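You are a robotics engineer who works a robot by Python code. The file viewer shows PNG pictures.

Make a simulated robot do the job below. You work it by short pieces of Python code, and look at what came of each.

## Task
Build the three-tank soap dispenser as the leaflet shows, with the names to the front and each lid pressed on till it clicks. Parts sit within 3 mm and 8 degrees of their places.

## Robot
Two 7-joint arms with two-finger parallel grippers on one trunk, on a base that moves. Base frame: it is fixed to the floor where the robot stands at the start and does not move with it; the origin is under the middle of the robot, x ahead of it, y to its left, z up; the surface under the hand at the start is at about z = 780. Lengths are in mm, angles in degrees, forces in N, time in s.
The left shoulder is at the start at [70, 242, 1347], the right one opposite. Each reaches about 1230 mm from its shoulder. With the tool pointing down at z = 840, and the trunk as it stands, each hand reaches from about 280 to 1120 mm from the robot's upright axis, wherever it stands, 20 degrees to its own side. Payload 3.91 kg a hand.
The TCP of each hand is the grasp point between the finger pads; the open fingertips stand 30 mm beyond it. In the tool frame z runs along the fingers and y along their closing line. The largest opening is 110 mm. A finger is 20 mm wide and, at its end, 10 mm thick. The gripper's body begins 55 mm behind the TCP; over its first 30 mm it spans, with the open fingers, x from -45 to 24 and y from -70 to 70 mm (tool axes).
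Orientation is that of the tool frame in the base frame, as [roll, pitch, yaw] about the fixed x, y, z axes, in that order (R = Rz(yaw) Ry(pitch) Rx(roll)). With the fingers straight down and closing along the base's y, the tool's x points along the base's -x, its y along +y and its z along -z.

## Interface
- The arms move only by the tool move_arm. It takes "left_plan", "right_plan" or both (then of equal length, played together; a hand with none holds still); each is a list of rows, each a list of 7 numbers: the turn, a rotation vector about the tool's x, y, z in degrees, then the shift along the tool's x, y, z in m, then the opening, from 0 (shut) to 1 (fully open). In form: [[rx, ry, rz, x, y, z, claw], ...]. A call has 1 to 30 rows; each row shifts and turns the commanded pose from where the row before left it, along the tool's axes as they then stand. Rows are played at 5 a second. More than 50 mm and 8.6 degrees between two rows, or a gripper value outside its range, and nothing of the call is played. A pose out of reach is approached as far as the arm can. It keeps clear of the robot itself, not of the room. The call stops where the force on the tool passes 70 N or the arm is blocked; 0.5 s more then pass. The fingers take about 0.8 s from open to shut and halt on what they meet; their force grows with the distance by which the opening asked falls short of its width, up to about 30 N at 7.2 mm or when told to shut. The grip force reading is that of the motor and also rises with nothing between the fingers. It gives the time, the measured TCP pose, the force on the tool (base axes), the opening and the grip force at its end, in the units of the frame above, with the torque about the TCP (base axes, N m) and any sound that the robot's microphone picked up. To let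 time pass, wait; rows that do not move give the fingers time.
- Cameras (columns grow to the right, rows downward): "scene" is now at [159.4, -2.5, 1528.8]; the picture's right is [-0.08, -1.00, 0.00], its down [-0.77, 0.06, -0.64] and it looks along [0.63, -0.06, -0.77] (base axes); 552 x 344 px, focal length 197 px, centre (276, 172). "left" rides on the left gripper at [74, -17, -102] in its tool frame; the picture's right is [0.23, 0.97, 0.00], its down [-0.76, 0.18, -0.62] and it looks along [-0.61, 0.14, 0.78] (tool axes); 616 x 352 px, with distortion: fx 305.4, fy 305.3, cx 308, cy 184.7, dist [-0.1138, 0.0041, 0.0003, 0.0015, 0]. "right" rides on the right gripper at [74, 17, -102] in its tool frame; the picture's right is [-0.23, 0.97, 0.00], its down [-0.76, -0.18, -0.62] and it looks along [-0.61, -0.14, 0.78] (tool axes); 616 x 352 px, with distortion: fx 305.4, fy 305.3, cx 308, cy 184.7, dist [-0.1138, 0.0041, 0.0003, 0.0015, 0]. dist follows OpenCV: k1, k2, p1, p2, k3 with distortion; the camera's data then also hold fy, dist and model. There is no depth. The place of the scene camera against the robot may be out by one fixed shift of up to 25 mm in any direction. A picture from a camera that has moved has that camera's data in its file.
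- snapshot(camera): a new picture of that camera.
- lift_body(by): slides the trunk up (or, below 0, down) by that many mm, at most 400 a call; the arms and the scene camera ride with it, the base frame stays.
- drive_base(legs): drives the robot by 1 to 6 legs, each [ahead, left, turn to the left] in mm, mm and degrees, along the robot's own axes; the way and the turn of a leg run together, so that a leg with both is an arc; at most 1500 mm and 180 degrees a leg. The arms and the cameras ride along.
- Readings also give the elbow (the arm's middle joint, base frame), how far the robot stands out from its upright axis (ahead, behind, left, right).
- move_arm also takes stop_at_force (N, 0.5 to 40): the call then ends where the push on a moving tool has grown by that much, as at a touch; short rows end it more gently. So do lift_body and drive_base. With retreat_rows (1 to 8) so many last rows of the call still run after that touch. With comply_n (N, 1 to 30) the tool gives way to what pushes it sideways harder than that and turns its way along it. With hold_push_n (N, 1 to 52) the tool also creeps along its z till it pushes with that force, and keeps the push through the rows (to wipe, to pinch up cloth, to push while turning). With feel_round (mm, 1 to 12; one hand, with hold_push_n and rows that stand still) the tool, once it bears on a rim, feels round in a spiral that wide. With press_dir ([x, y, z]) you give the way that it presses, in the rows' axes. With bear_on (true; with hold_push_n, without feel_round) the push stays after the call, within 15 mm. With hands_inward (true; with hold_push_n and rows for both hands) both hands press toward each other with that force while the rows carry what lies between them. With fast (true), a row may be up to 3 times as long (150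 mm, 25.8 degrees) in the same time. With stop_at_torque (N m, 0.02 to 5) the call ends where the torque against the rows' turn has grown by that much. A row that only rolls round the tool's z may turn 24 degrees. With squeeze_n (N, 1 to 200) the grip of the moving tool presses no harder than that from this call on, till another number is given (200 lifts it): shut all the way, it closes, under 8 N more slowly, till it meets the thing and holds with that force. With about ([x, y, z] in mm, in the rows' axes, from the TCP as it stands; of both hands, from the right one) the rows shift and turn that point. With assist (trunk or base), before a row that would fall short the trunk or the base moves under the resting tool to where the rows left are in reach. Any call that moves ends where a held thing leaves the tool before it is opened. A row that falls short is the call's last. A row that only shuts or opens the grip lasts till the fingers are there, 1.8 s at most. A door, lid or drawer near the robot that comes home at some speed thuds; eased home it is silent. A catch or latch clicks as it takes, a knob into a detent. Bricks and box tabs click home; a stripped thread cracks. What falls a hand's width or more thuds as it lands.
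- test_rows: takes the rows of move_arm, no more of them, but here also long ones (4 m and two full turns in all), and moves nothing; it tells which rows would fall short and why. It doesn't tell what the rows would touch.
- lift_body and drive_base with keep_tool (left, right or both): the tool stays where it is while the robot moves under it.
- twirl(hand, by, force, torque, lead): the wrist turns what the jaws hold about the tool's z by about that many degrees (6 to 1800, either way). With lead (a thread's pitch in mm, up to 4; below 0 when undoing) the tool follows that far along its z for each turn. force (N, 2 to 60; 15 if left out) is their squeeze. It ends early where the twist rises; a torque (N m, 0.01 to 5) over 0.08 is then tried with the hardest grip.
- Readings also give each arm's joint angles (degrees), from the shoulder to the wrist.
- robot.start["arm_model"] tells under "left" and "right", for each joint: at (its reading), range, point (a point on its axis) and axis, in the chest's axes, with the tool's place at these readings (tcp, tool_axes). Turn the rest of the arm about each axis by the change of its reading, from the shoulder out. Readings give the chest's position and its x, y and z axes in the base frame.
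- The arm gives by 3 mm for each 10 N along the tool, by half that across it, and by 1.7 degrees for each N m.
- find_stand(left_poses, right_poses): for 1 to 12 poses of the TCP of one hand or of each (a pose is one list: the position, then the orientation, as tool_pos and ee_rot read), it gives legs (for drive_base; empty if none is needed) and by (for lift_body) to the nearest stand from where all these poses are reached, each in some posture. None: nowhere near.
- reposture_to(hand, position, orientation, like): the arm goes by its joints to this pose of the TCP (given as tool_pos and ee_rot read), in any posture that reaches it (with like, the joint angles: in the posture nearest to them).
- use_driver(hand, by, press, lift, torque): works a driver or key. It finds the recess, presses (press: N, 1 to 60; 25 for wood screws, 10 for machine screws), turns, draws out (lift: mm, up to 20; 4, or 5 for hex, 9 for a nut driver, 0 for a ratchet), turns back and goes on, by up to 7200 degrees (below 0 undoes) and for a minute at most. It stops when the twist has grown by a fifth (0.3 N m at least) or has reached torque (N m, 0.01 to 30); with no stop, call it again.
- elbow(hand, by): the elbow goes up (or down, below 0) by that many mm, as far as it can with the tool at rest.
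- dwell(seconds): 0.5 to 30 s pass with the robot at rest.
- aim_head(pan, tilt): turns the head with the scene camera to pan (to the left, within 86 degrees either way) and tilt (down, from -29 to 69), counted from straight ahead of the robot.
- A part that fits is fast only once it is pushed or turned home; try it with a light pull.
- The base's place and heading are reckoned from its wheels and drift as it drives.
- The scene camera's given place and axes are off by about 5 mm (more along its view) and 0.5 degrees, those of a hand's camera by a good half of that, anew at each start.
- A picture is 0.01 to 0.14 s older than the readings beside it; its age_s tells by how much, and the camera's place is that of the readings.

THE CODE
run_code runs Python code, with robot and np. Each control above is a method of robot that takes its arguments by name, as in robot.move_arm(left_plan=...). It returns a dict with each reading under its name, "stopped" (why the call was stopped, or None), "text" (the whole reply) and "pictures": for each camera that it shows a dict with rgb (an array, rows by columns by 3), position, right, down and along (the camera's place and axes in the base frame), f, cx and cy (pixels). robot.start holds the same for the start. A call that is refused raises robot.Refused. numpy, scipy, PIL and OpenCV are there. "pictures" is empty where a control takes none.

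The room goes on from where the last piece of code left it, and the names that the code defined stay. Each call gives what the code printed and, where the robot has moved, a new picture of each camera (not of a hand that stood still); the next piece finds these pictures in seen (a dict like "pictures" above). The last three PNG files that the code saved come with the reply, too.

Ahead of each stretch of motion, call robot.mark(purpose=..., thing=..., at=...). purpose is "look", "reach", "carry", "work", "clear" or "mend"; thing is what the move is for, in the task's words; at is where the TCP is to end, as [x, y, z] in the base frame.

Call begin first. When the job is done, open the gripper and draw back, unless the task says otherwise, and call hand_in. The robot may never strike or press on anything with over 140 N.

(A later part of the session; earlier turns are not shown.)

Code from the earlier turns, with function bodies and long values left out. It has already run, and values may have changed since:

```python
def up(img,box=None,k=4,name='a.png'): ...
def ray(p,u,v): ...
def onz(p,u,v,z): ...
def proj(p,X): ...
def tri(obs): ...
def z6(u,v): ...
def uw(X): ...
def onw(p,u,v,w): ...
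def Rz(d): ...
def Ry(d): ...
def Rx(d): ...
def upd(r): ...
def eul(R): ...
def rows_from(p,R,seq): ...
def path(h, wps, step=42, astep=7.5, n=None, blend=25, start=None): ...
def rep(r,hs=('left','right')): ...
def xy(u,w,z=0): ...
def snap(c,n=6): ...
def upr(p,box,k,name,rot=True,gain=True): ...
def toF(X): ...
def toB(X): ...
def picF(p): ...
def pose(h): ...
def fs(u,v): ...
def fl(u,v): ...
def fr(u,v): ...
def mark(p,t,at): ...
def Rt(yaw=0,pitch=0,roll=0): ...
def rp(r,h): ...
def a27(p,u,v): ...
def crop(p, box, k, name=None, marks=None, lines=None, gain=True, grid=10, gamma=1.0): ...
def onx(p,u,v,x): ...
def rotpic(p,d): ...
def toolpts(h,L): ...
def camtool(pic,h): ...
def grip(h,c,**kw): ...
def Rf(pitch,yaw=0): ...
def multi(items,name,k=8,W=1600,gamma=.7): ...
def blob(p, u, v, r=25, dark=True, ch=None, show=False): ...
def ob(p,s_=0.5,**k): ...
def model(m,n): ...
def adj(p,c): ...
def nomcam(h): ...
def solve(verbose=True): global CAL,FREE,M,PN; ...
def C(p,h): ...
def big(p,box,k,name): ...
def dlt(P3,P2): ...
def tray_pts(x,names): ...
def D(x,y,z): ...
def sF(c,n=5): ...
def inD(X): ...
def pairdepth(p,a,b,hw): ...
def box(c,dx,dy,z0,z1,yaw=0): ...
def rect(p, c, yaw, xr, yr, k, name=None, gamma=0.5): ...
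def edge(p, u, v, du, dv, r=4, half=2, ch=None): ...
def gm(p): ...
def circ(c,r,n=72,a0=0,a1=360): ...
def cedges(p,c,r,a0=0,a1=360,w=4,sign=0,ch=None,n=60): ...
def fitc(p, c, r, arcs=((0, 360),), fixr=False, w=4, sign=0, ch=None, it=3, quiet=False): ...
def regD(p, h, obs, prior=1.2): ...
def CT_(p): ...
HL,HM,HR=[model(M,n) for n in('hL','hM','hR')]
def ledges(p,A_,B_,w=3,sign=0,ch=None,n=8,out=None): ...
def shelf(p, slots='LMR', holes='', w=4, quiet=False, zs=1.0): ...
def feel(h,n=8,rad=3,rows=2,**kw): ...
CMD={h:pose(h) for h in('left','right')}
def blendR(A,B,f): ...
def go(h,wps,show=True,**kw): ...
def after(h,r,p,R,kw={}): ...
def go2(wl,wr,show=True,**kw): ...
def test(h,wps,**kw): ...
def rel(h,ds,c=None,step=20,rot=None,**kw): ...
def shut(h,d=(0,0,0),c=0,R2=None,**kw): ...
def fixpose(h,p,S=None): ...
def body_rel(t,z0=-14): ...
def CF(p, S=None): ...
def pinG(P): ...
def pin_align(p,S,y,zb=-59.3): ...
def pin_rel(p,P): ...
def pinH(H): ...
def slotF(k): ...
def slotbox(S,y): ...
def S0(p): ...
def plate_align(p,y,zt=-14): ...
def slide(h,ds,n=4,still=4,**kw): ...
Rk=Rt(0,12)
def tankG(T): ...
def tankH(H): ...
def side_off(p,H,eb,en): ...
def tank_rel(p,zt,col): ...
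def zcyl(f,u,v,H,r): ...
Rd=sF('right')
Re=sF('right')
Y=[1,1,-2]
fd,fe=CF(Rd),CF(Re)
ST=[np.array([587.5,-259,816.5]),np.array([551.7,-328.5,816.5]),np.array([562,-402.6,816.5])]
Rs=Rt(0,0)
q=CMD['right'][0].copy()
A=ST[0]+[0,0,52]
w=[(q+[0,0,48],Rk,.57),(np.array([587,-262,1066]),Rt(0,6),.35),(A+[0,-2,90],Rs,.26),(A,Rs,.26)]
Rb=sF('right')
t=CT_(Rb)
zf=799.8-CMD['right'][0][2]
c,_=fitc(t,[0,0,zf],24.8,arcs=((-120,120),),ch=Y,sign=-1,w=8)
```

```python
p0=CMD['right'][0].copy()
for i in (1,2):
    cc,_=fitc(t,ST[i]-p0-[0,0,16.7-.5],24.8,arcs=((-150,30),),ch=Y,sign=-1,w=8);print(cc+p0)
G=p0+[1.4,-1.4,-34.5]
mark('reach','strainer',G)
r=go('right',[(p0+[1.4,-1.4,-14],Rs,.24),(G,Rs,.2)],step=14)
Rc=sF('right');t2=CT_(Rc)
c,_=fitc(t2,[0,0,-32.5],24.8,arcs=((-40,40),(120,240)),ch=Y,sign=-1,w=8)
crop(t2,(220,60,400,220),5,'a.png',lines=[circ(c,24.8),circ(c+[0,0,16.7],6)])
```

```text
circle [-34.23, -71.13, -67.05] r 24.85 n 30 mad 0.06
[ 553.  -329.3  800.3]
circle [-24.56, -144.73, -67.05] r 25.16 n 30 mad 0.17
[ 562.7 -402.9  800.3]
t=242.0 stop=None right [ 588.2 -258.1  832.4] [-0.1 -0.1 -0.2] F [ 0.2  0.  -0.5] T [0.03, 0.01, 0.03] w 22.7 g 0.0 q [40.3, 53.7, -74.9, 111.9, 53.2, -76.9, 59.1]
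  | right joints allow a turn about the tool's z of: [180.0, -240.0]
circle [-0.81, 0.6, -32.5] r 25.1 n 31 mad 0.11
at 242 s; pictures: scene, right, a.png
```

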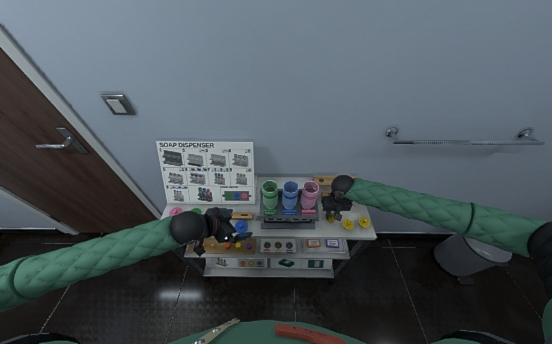

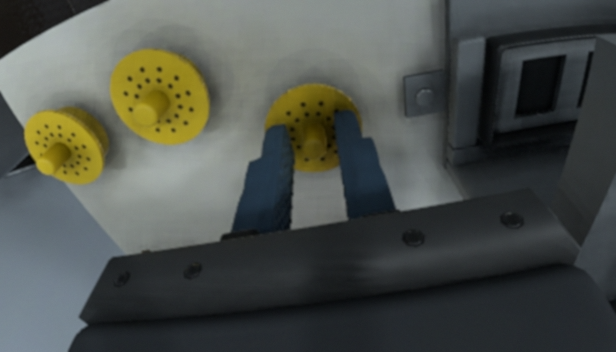

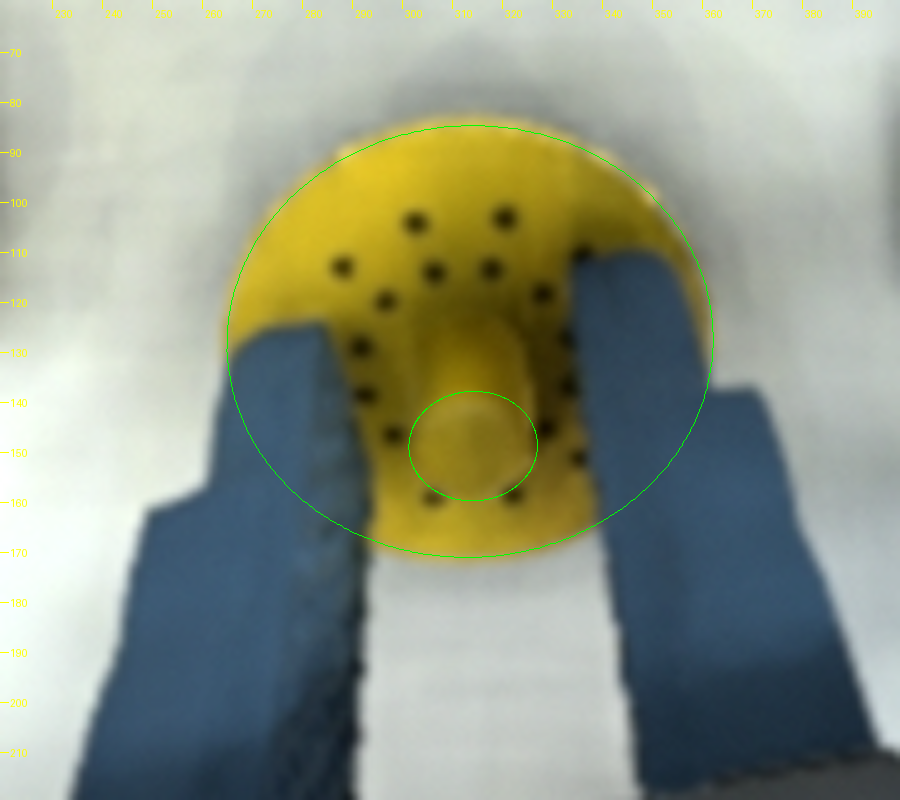

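```python
ST[1]=np.array([552.7,-329.1,816.5]);ST[2]=np.array([562.4,-402.8,816.5])
r=shut('right')
assert 9<r['right_gripper_width']<14
q=CMD['right'][0].copy()
T=np.array([HL[0],HL[1]-.3,1080.])
mark('carry','strainer',T)
w=[(np.array([q[0],q[1],1103]),Rs,0),(T+[0,-8,23],Rs,0),(T,Rs,0)]
r=go('right',w,step=40,blend=35)
def str_rel(p,H=None):
    t=CT_(p);zr=1017.5-(p['tp'][2]+CMD['right'][0][2])/2
    c,_=fitc(t,[0,.4,-32.5],24.9,arcs=((-40,40),(120,240)),ch=Y,sign=-1,w=6)
    ci,ri=fitc(t,[0,0,zr],26.3,arcs=((115,245),),sign=1,w=7,fixr=True)
    ci2,ri2=fitc(t,ci,26.3,arcs=((110,250),),sign=1,w=3)
    crop(t,(220,40,400,200),5,'a.png',lines=[circ(c,24.9),circ(ci,26.3),circ(ci,29.3)],gamma=.8)
    return t,c,ci
Rd=sF('right');t,c,ci=str_rel(Rd)
```

```text
t=242.5 stop=None right [ 589.3 -259.   831.9] [-0.1  0.  -0.2] F [ 0.7 -0.9  1.2] T [-0.02, -0.01, -0.02] w 10.3 g 29.5 q [40.3, 53.7, -74.8, 111.9, 53.3, -76.9, 59.1]
  | right joints allow a turn about the tool's z of: [180.0, -240.0]
t=246.9 stop=None right [ 588.8    8.1 1081. ] [-0.2  0.  -0.2] F [ 0.3 -0.1 -0.7] T [-0.01, -0.03, -0.03] w 10.3 g 30.2 q [61.0, 30.3, -75.9, 120.1, 67.2, -100.9, 85.0]
  | right joints allow a turn about the tool's z of: [90.0, -260.0]
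circle [-1.47, 0.5, -32.5] r 24.83 n 31 mad 0.16
circle [1.32, 1.37, -63.25] r 26.3 n 21 mad 0.24
circle [3.01, 1.15, -63.25] r 27.78 n 22 mad 0.14
at 247 s; pictures: scene, right, a.png
```

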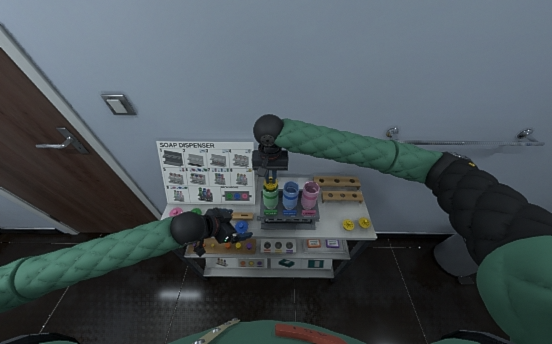

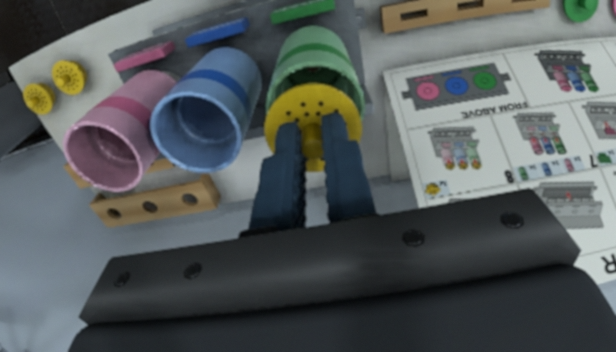

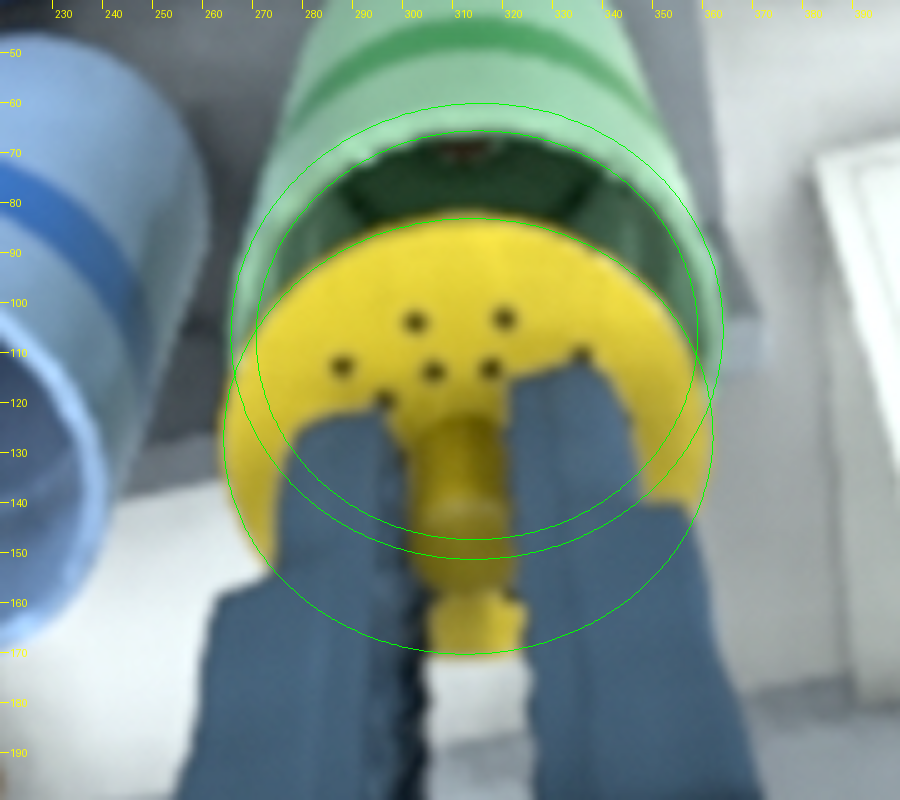

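```python
def rims(t,zr,ys,x0=1.):
    out=[]
    for y in ys:
        a,ra=fitc(t,[x0-y*-.01,y,zr],26.3,arcs=((0,360),),sign=1,w=5,quiet=True)
        b,rb=fitc(t,a,29.2,arcs=((0,360),),sign=-1,w=2.5,quiet=True)
        print('  ',np.round(a,2).tolist(),round(ra,2),np.round(b,2).tolist(),round(rb,2));out.append(a)
    return out
for zr in(-61.5,-63.25,-65):
    print(zr);o=rims(t,zr,[-74,-149])
    fitc(t,[1.3,1.3,zr],26.3,arcs=((115,245),),sign=1,w=7,fixr=True)
    fitc(t,[1.3,1.3,zr],29.2,arcs=((85,110),(250,275)),sign=-1,w=3,fixr=True)
o=rims(t,-63.25,[-74,-149])
crop(t,(55,55,255,205),5,'a.png',lines=[circ(a,r_) for a in o for r_ in(26.3,29.2)],gamma=.8)
print(Rd['position']-Rd['tR']@nomcam('right')['position'],Rd['tp'],CMD['right'][0])
```

```text
-61.5
   [-1.43, -75.05, -61.5] 25.9 [-1.09, -75.52, -61.5] 29.24
   [-1.79, -149.23, -61.5] 25.81 [-1.63, -149.87, -61.5] 29.36
circle [0.85, 1.52, -61.5] r 26.3 n 21 mad 0.23
circle [0.06, 1.48, -61.5] r 29.2 n 14 mad 0.14
-63.25
   [-0.66, -75.99, -63.25] 26.17 [-0.34, -76.46, -63.25] 29.54
   [-1.03, -150.95, -63.25] 26.08 [-0.86, -151.6, -63.25] 29.67
circle [1.32, 1.4, -63.25] r 26.3 n 21 mad 0.23
circle [-0.49, 1.46, -63.25] r 29.2 n 14 mad 0.15
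-65
   [0.1, -76.94, -65.0] 26.44 [0.45, -77.41, -65.0] 29.85
   [-0.26, -152.65, -65.0] 26.33 [-0.1, -153.32, -65.0] 29.97
circle [1.78, 1.31, -65.0] r 26.3 n 19 mad 0.3
circle [-0.77, 1.48, -65.0] r 29.2 n 14 mad 0.25
   [-0.66, -75.99, -63.25] 26.17 [-0.34, -76.46, -63.25] 29.54
   [-1.03, -150.95, -63.25] 26.08 [-0.86, -151.6, -63.25] 29.67
[ 589.9    7.9 1080.2] [ 588.8    8.1 1081. ] [ 589.7    8.3 1080.5]
at 247 s; pictures: a.png
```

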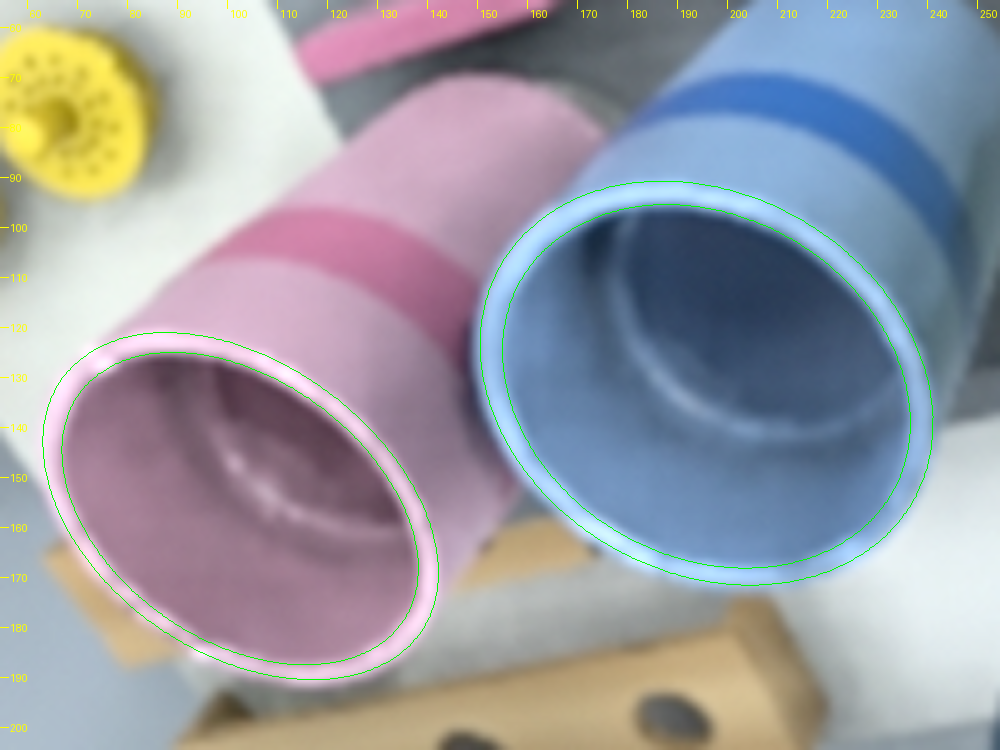

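```python
mark('carry','strainer',CMD['right'][0]+[1.8,.9,-54])
r=rel('right',[[1.8,.9,-8],[0,0,-16]],step=8)
Re2=sF('right');t,c,ci=str_rel(Re2)
crop(t,(240,60,390,190),7,'b.png',gamma=.8)
```

```text
t=248.2 stop=None right [ 591.3    9.3 1057.2] [-0.2  0.  -0.2] F [ 0.   0.1 -0.9] T [0.04, -0.01, 0.0] w 10.3 g 30.0 q [59.7, 30.3, -76.9, 118.9, 65.2, -99.5, 84.0]
  | right joints allow a turn about the tool's z of: [100.0, -260.0]
circle [-1.25, 0.31, -32.5] r 24.9 n 30 mad 0.1
circle [-1.09, 0.03, -39.53] r 26.3 n 21 mad 0.17
circle [0.4, -0.05, -39.53] r 27.57 n 23 mad 0.06
at 248 s; pictures: scene, right, a.png, b.png
```

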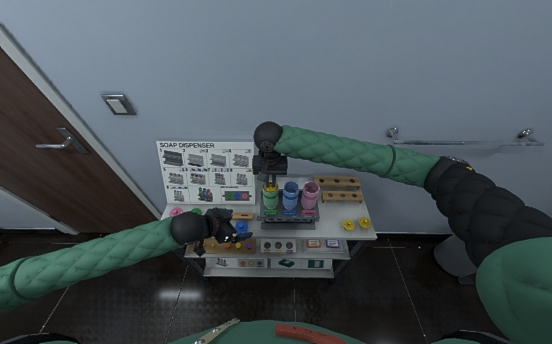

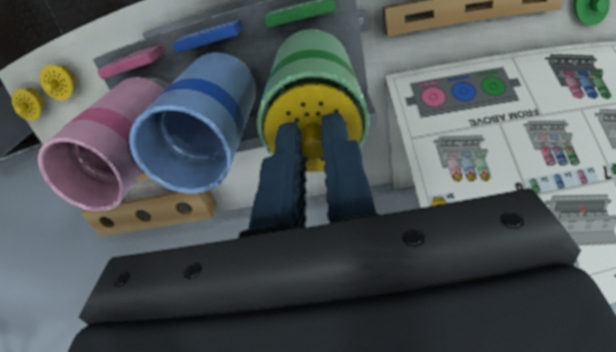

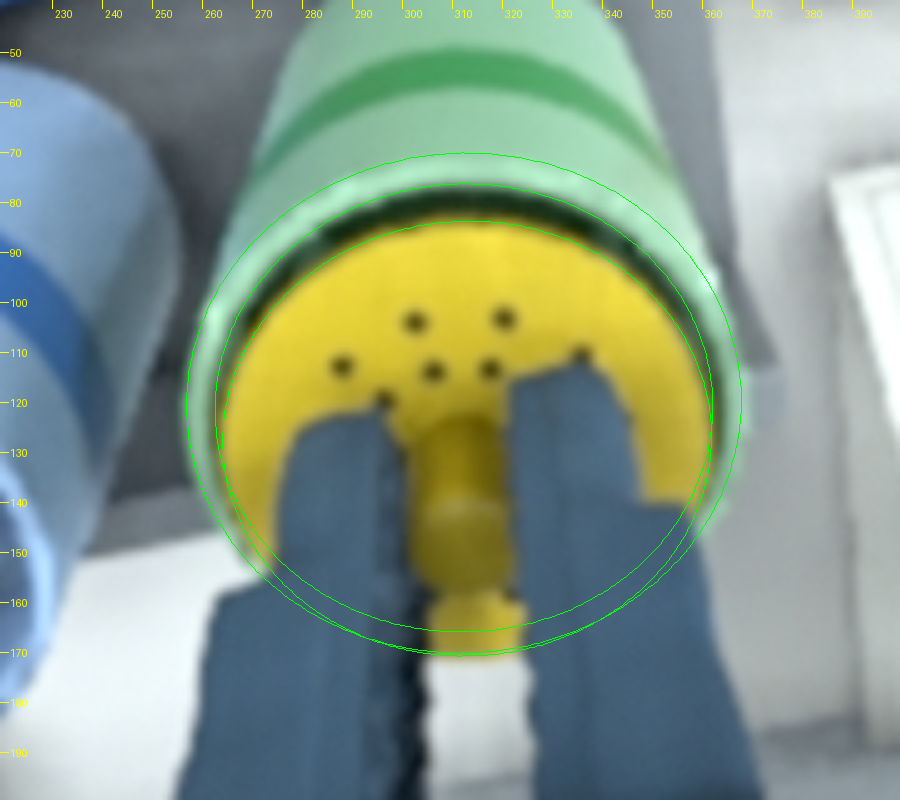

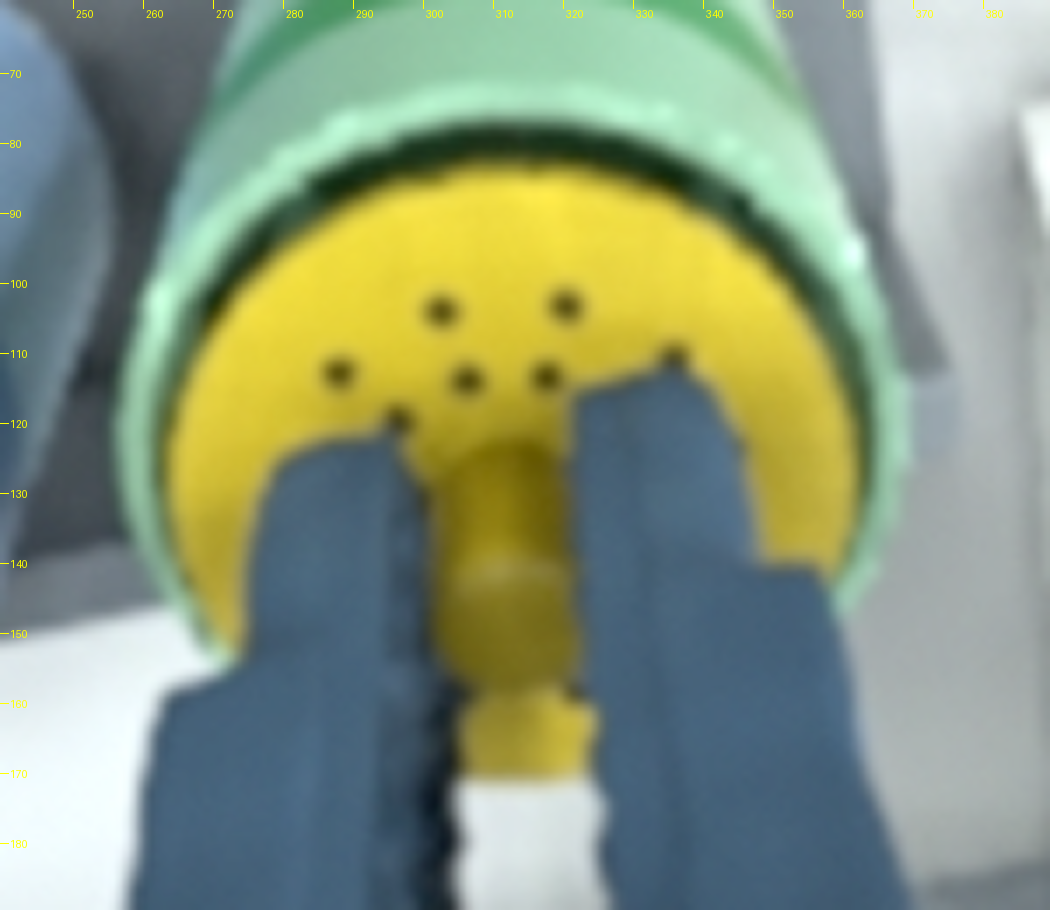

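```python
mark('carry','strainer',CMD['right'][0]+[0,0,-31])
r=rel('right',[[0,0,-38]],step=5,stop_at_force=4)
Rf=sF('right');crop(Rf,(240,60,390,200),6,'b.png',gamma=.7)
```

```text
t=250.5 stop=stopped in row 9 (right hand): the force on the tool changed by as much as was asked; the commanded pose now lies on the row's line, as far along as the tool got right [ 592.4    9.  1028.3] [-0.2  0.  -0.2] F [-0.1  0.   2. ] T [0.02, 0.01, -0.01] w 10.3 g 30.1 q [58.0, 30.4, -77.9, 117.7, 63.0, -97.9, 82.9]
  | right joints allow a turn about the tool's z of: [100.0, -260.0]
  | stopped in row 9 (right hand): the force on the tool changed by as much as was asked; the commanded pose now lies on the row's line, as far along as the tool got
at 250 s; pictures: scene, right, b.png
```

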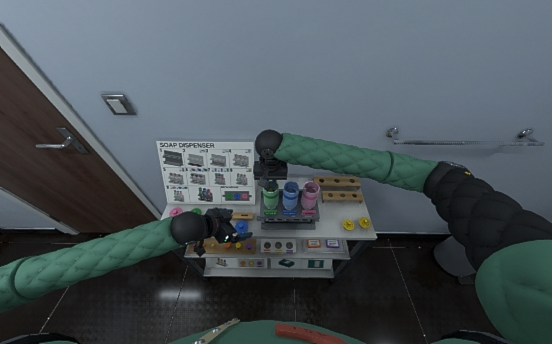

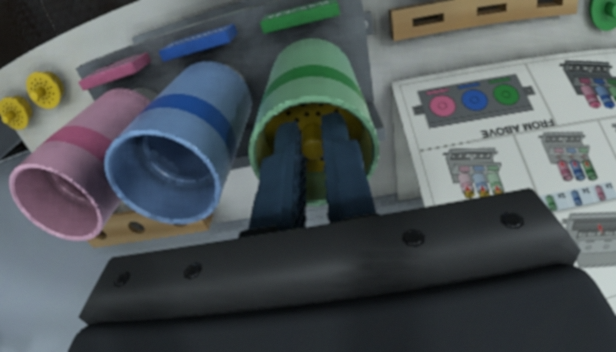

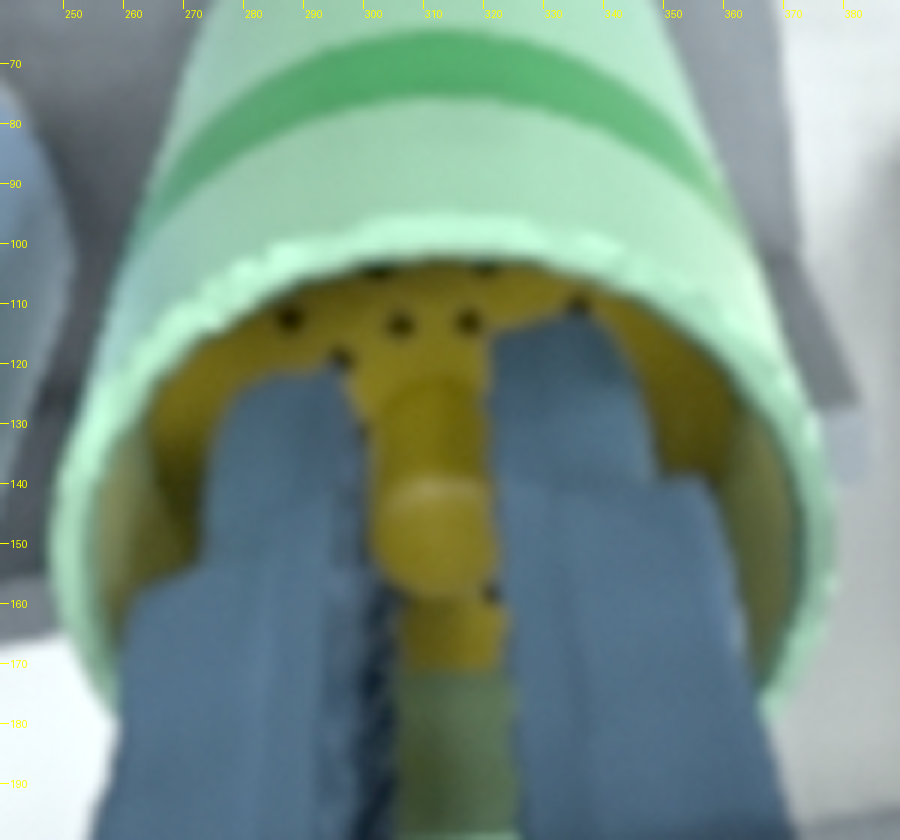

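```python
def to_strainer(i):
    mark('clear','strainer',CMD['right'][0]+[0,0,50])
    shut('right',c=.165)
    q=CMD['right'][0].copy()
    A=ST[i]+[0,0,52]
    mark('reach','strainer',A)
    w=[(q+[0,0,30],Rs,.165),(q+[0,0,52],Rs,.165),(np.array([A[0],max(A[1],-300),1072]),Rs,.26),(A+[0,0,70],Rs,.26),(A,Rs,.26)]
    go('right',w,step=42,blend=25)
    p=sF('right');t=CT_(p);fixpose('right',p)
    zf=799.8-CMD['right'][0][2]
    c,_=fitc(t,[0,0,zf],24.8,arcs=((-120,120),),ch=Y,sign=-1,w=8)
    crop(t,(200,0,420,190),4,'a.png',lines=[circ(c,24.8),circ(c+[0,0,16.7],6)])
    return p,c
Rb,c=to_strainer(1)
```

```text
t=251.0 stop=None right [ 592.     7.9 1028.4] [-0.2 -0.1 -0.2] F [-0.3  0.5  0. ] T [0.03, 0.02, 0.01] w 18.6 g 0.0 q [58.0, 30.4, -78.0, 117.8, 62.9, -97.9, 83.0]
  | right joints allow a turn about the tool's z of: [100.0, -260.0]
t=255.3 stop=None right [ 554.  -330.3  868.1] [-0.   0.1  0.3] F [-0.3 -0.3 -0.3] T [0.01, -0.0, -0.03] w 28.5 g 0.0 q [42.5, 63.6, -77.5, 117.7, 56.6, -73.1, 56.8]
  | right joints allow a turn about the tool's z of: [120.0, -240.0]
circle [-2.61, 2.09, -68.52] r 24.76 n 36 mad 0.07
at 255 s; pictures: scene, right, a.png
```

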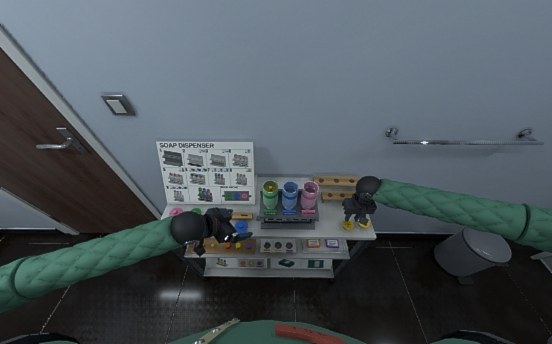

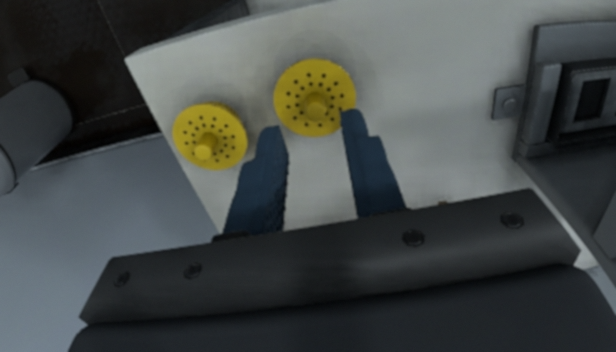

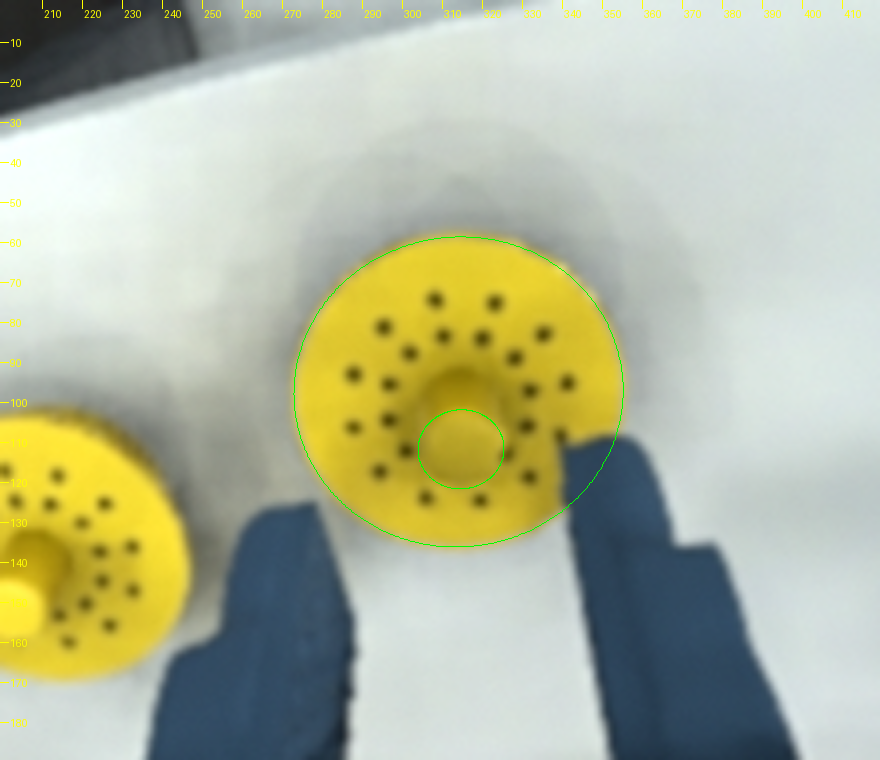

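```python
def take_strainer(c,H):
    p0=CMD['right'][0].copy()
    d=np.array([c[0],c[1]-.4,0]);G=p0+d;G[2]=832.3
    mark('reach','strainer',G)
    go('right',[(p0+d+[0,0,-14],Rs,.24),(G,Rs,.2)],step=14)
    r=shut('right')
    assert 9<r['right_gripper_width']<14
    q=CMD['right'][0].copy()
    T=np.array([H[0]+.8,H[1]-.3,1078.])
    mark('carry','strainer',T)
    w=[(q+[0,0,60],Rs,0),(np.array([T[0]-5,-275,1102]),Rs,0),(T+[0,-8,24],Rs,0),(T,Rs,0)]
    go('right',w,step=40,blend=35)
    p=sF('right');return (p,)+str_rel(p)
Rd,t,c,ci=take_strainer(c,HM)
zr=ci[2];o=rims(t,zr,[75,-75])
```

```text
t=256.4 stop=None right [ 552.2 -327.3  833. ] [-0.   0.2  0.3] F [-0.6  0.3 -0.4] T [0.02, 0.02, 0.0] w 22.5 g 0.1 q [41.4, 61.9, -79.4, 114.9, 54.7, -70.6, 57.0]
  | right joints allow a turn about the tool's z of: [120.0, -240.0]
t=257.2 stop=None right [ 551.8 -327.1  833.2] [-0.1  0.1 -0.2] F [ 0.2 -0.6  0.3] T [-0.02, 0.01, -0.03] w 10.6 g 29.8 q [41.4, 61.9, -79.3, 114.9, 54.7, -70.6, 57.4]
  | right joints allow a turn about the tool's z of: [120.0, -240.0]
t=261.3 stop=None right [ 587.8  -65.8 1078.4] [-0.1  0.  -0.2] F [0.2 0.8 0.5] T [0.01, -0.02, -0.01] w 10.6 g 29.9 q [59.9, 38.7, -74.4, 123.8, 68.1, -99.1, 80.6]
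  | right joints allow a turn about the tool's z of: [100.0, -260.0]
circle [0.04, 0.62, -32.5] r 25.18 n 29 mad 0.17
circle [1.06, -1.55, -60.8] r 26.3 n 21 mad 0.17
circle [2.69, -1.19, -60.8] r 27.8 n 23 mad 0.09
   [4.85, 75.39, -60.8] 26.34 [5.29, 75.59, -60.8] 29.61
   [0.54, -75.9, -60.8] 26.18 [1.01, -76.34, -60.8] 29.56
at 261 s; pictures: scene, right, a.png
```

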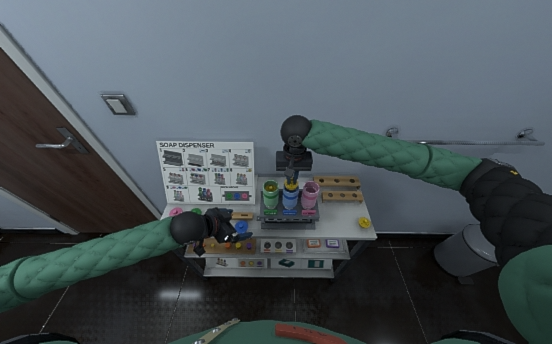

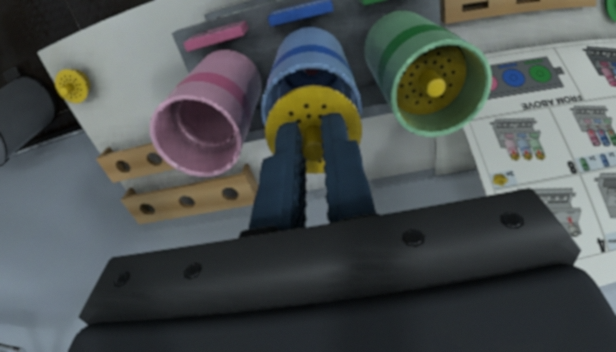

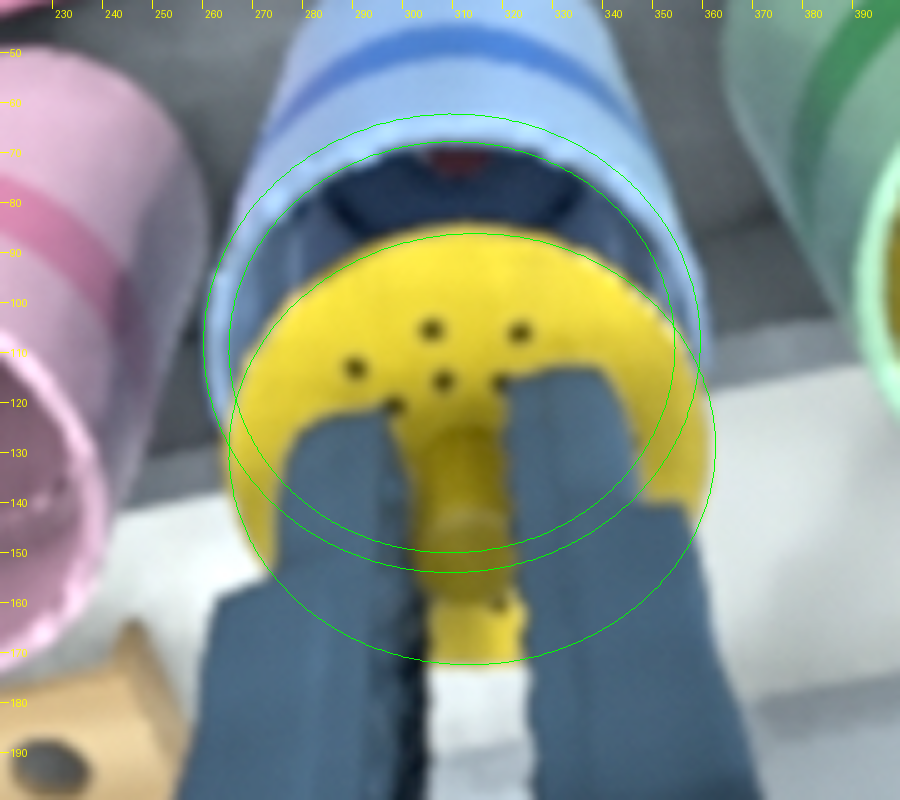

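```python
def put_strainer(d):
    mark('carry','strainer',CMD['right'][0]*[1,1,0]+[d[0],d[1],1028])
    rel('right',[[d[0],d[1],-8],[0,0,1057-CMD['right'][0][2]+8]],step=8)
    p=sF('right');t,c,ci=str_rel(p)
    e=(ci-c)[:2];print('off',e)
    assert np.linalg.norm(e)<2.5
    e=e if np.linalg.norm(e)>.6 else e*0
    r=rel('right',[[e[0],e[1],-3],[0,0,-34]],step=5,stop_at_force=4)
    p=sF('right');crop(p,(240,60,390,200),6,'b.png',gamma=.7);return p
Rf=put_strainer((1.0,-1.6))
```

```text
t=262.4 stop=None right [ 589.7  -68.4 1056.7] [-0.2  0.  -0.2] F [-0.2  0.5  0. ] T [0.03, -0.0, -0.02] w 10.6 g 30.1 q [58.6, 38.9, -75.3, 122.8, 66.2, -97.8, 79.6]
  | right joints allow a turn about the tool's z of: [100.0, -260.0]
circle [0.04, 0.24, -32.5] r 25.0 n 31 mad 0.14
circle [-0.6, 0.9, -39.28] r 26.3 n 21 mad 0.21
circle [0.87, 0.69, -39.28] r 27.6 n 23 mad 0.07
off [-0.6  0.7]
t=263.4 stop=stopped in row 3 (right hand): the force on the tool changed by as much as was asked; the commanded pose now lies on the row's line, as far along as the tool got right [ 589.7  -67.9 1056.5] [-0.2  0.1 -0.2] F [-0.1 -0.3 -0.1] T [-0.0, -0.01, -0.01] w 10.6 g 29.5 q [58.5, 38.8, -75.2, 122.8, 66.2, -97.9, 79.6]
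  | right joints allow a turn about the tool's z of: [100.0, -260.0]
  | stopped in row 3 (right hand): the force on the tool changed by as much as was asked; the commanded pose now lies on the row's line, as far along as the tool got
at 263 s; pictures: scene, right, a.png, b.png
```

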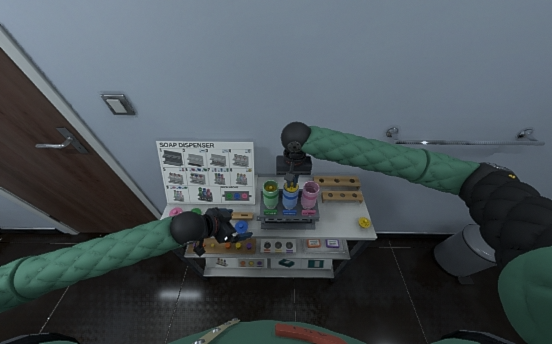

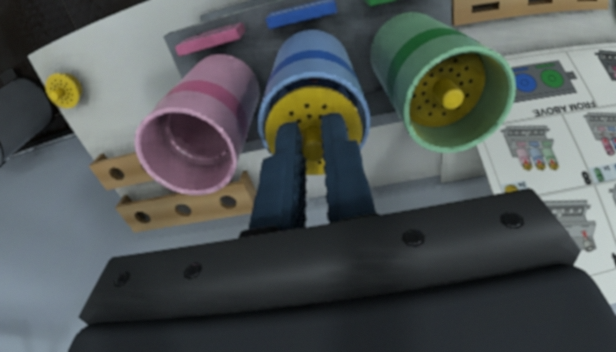

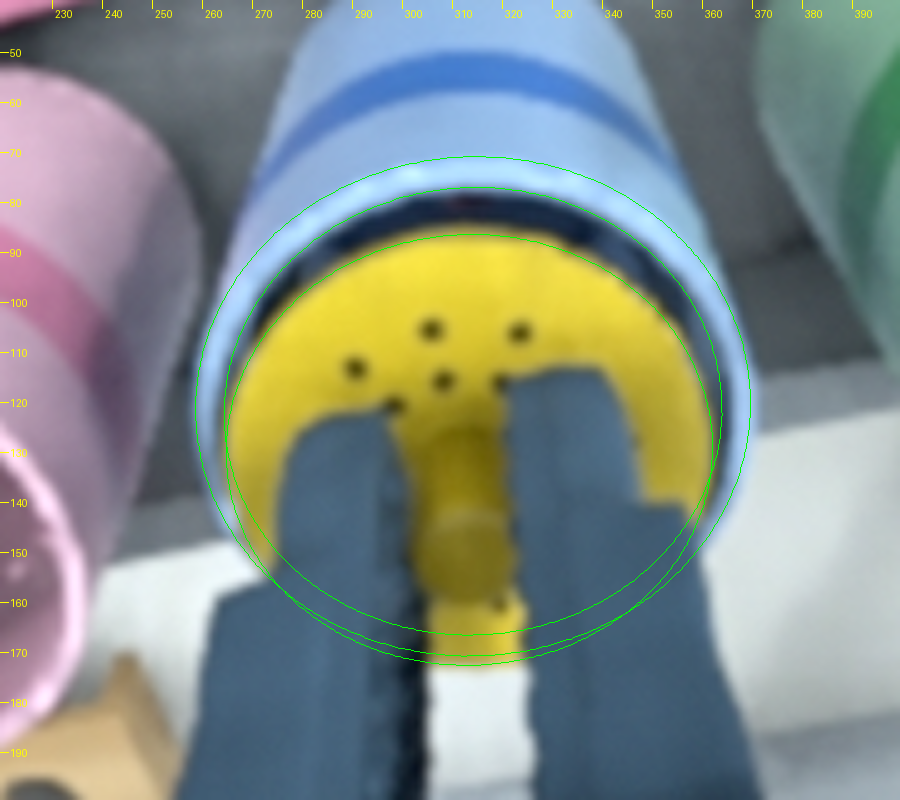

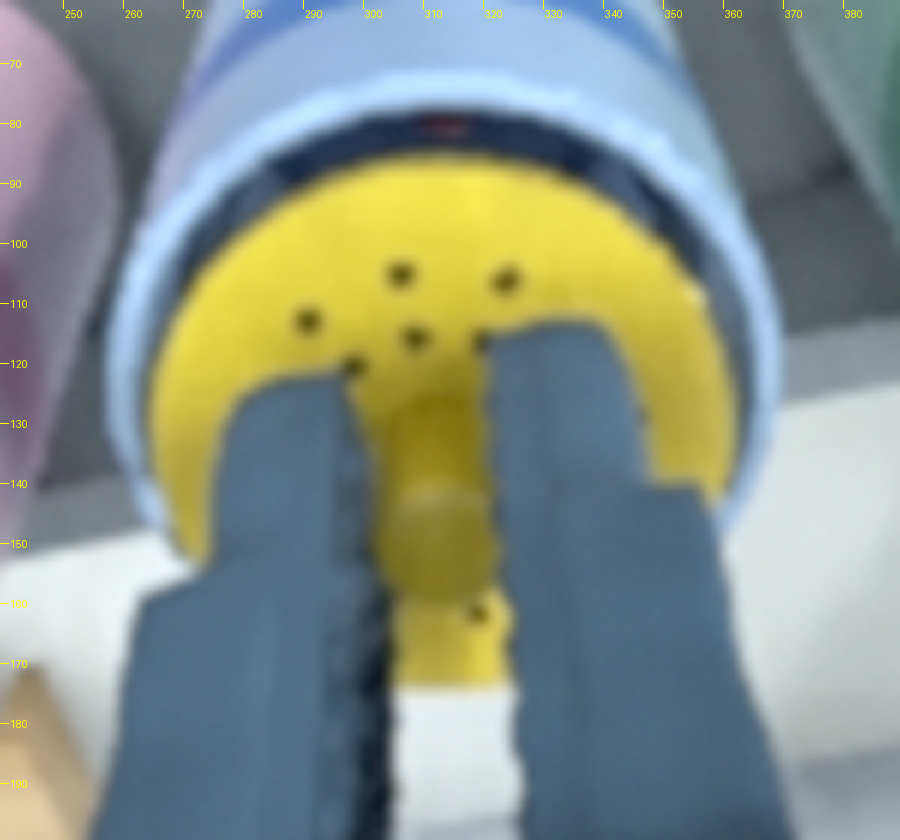

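```python
t,c,ci=str_rel(Rf)
t0=CT_(Re2)
for nm,tt,zr in(('green',t0,-39.5),('blue',t,-39.0)):
    print(nm)
    fitc(tt,[0,0,zr],29.2,arcs=((50,110),(250,310)),sign=-1,w=3,fixr=False)
    fitc(tt,[0,0,zr],26.3,arcs=((85,275),),sign=1,w=3)
    fitc(tt,[0,0,-32.5],25,arcs=((-12,12),(100,260)),ch=Y,sign=-1,w=4)
```

```text
circle [0.59, 0.27, -32.5] r 25.34 n 31 mad 0.15
circle [-0.97, 0.51, -39.0] r 26.3 n 21 mad 0.12
circle [0.18, 0.48, -39.0] r 27.3 n 23 mad 0.09
green
circle [-0.31, 0.25, -39.5] r 29.97 n 14 mad 0.15
circle [0.49, -0.08, -39.5] r 27.65 n 31 mad 0.07
circle [-1.11, 0.18, -32.5] r 24.98 n 33 mad 0.1
blue
circle [-0.94, 0.56, -39.0] r 29.66 n 12 mad 0.1
circle [0.39, 0.48, -39.0] r 27.49 n 31 mad 0.12
circle [0.7, 0.24, -32.5] r 25.39 n 33 mad 0.17
at 263 s; pictures: a.png
```

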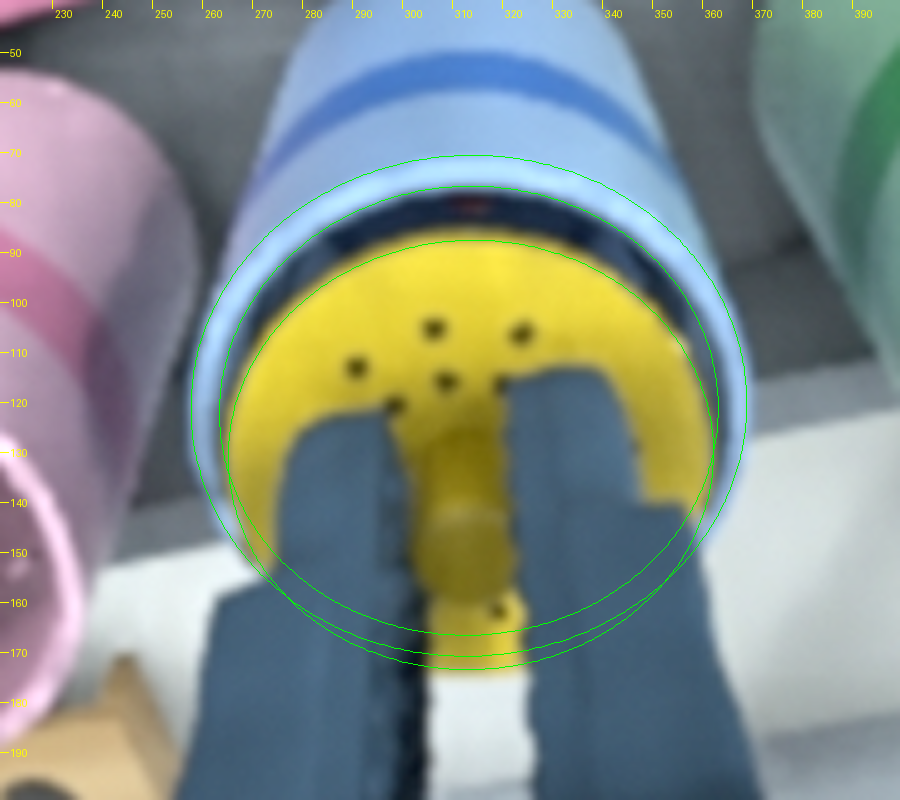

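```python
mark('carry','strainer',CMD['right'][0]*[1,1,0]+[-2,0,1028])
r=rel('right',[[-2.0,.2,.8],[0,0,-3],[0,0,-33]],step=5,stop_at_force=4)
Rf=sF('right');crop(Rf,(240,60,390,200),6,'b.png',gamma=.7)
```

```text
t=265.7 stop=stopped in row 9 (right hand): the force on the tool changed by as much as was asked; the commanded pose now lies on the row's line, as far along as the tool got right [ 587.9  -66.9 1028.7] [-0.1 -0.1 -0.1] F [ 0.3 -0.3  0.7] T [-0.03, 0.03, -0.03] w 10.6 g 30.2 q [56.7, 38.8, -76.3, 121.9, 63.5, -96.2, 78.8]
  | right joints allow a turn about the tool's z of: [100.0, -260.0]
  | stopped in row 9 (right hand): the force on the tool changed by as much as was asked; the commanded pose now lies on the row's line, as far along as the tool got
at 266 s; pictures: scene, right, b.png
```

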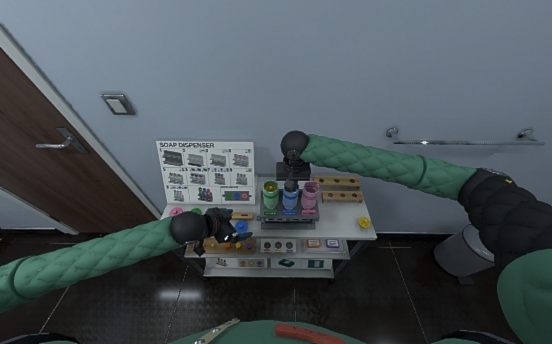

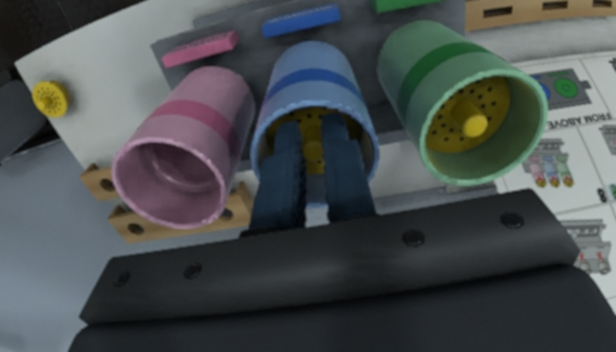

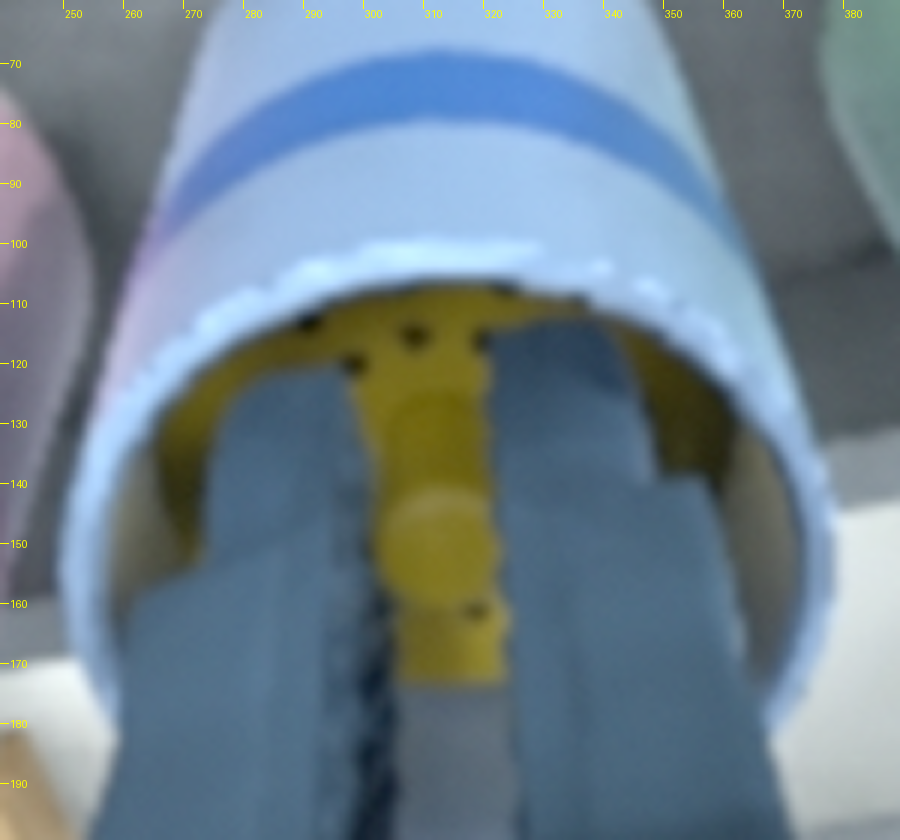

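```python
ZR=1020.5
def str_rel(p,H=None):
    t=CT_(p);zr=ZR-(p['tp'][2]+CMD['right'][0][2])/2
    c,_=fitc(t,[0,.4,-32.5],24.9,arcs=((-12,12),(100,260)),ch=Y,sign=-1,w=6)
    ci,ri=fitc(t,[0,0,zr],26.5,arcs=((115,245),),sign=1,w=7,fixr=True)
    ci2,ri2=fitc(t,ci,26.5,arcs=((105,255),),sign=1,w=3)
    crop(t,(220,40,400,200),5,'a.png',lines=[circ(c,24.9),circ(ci,26.5),circ(ci,29.3)],gamma=.8)
    return t,c,ci
Rb,c=to_strainer(2)
```

```text
t=266.5 stop=None right [ 588.2  -68.3 1030.2] [-0.3 -0.1 -0.2] F [0.5 0.4 0. ] T [0.01, -0.04, 0.0] w 18.5 g 0.0 q [56.8, 38.8, -76.3, 121.9, 63.5, -96.3, 78.9]
  | right joints allow a turn about the tool's z of: [100.0, -260.0]
t=270.5 stop=None right [ 563.3 -403.   869.8] [ 0.3 -0.4 -0. ] F [0.9 0.7 0.9] T [-0.04, 0.02, -0.04] w 28.5 g 0.1 q [42.4, 69.1, -76.5, 115.1, 60.3, -68.7, 49.9]
  | right joints allow a turn about the tool's z of: [130.0, -220.0]
circle [-1.25, 1.01, -70.23] r 24.69 n 36 mad 0.09
at 271 s; pictures: scene, right, a.png
```

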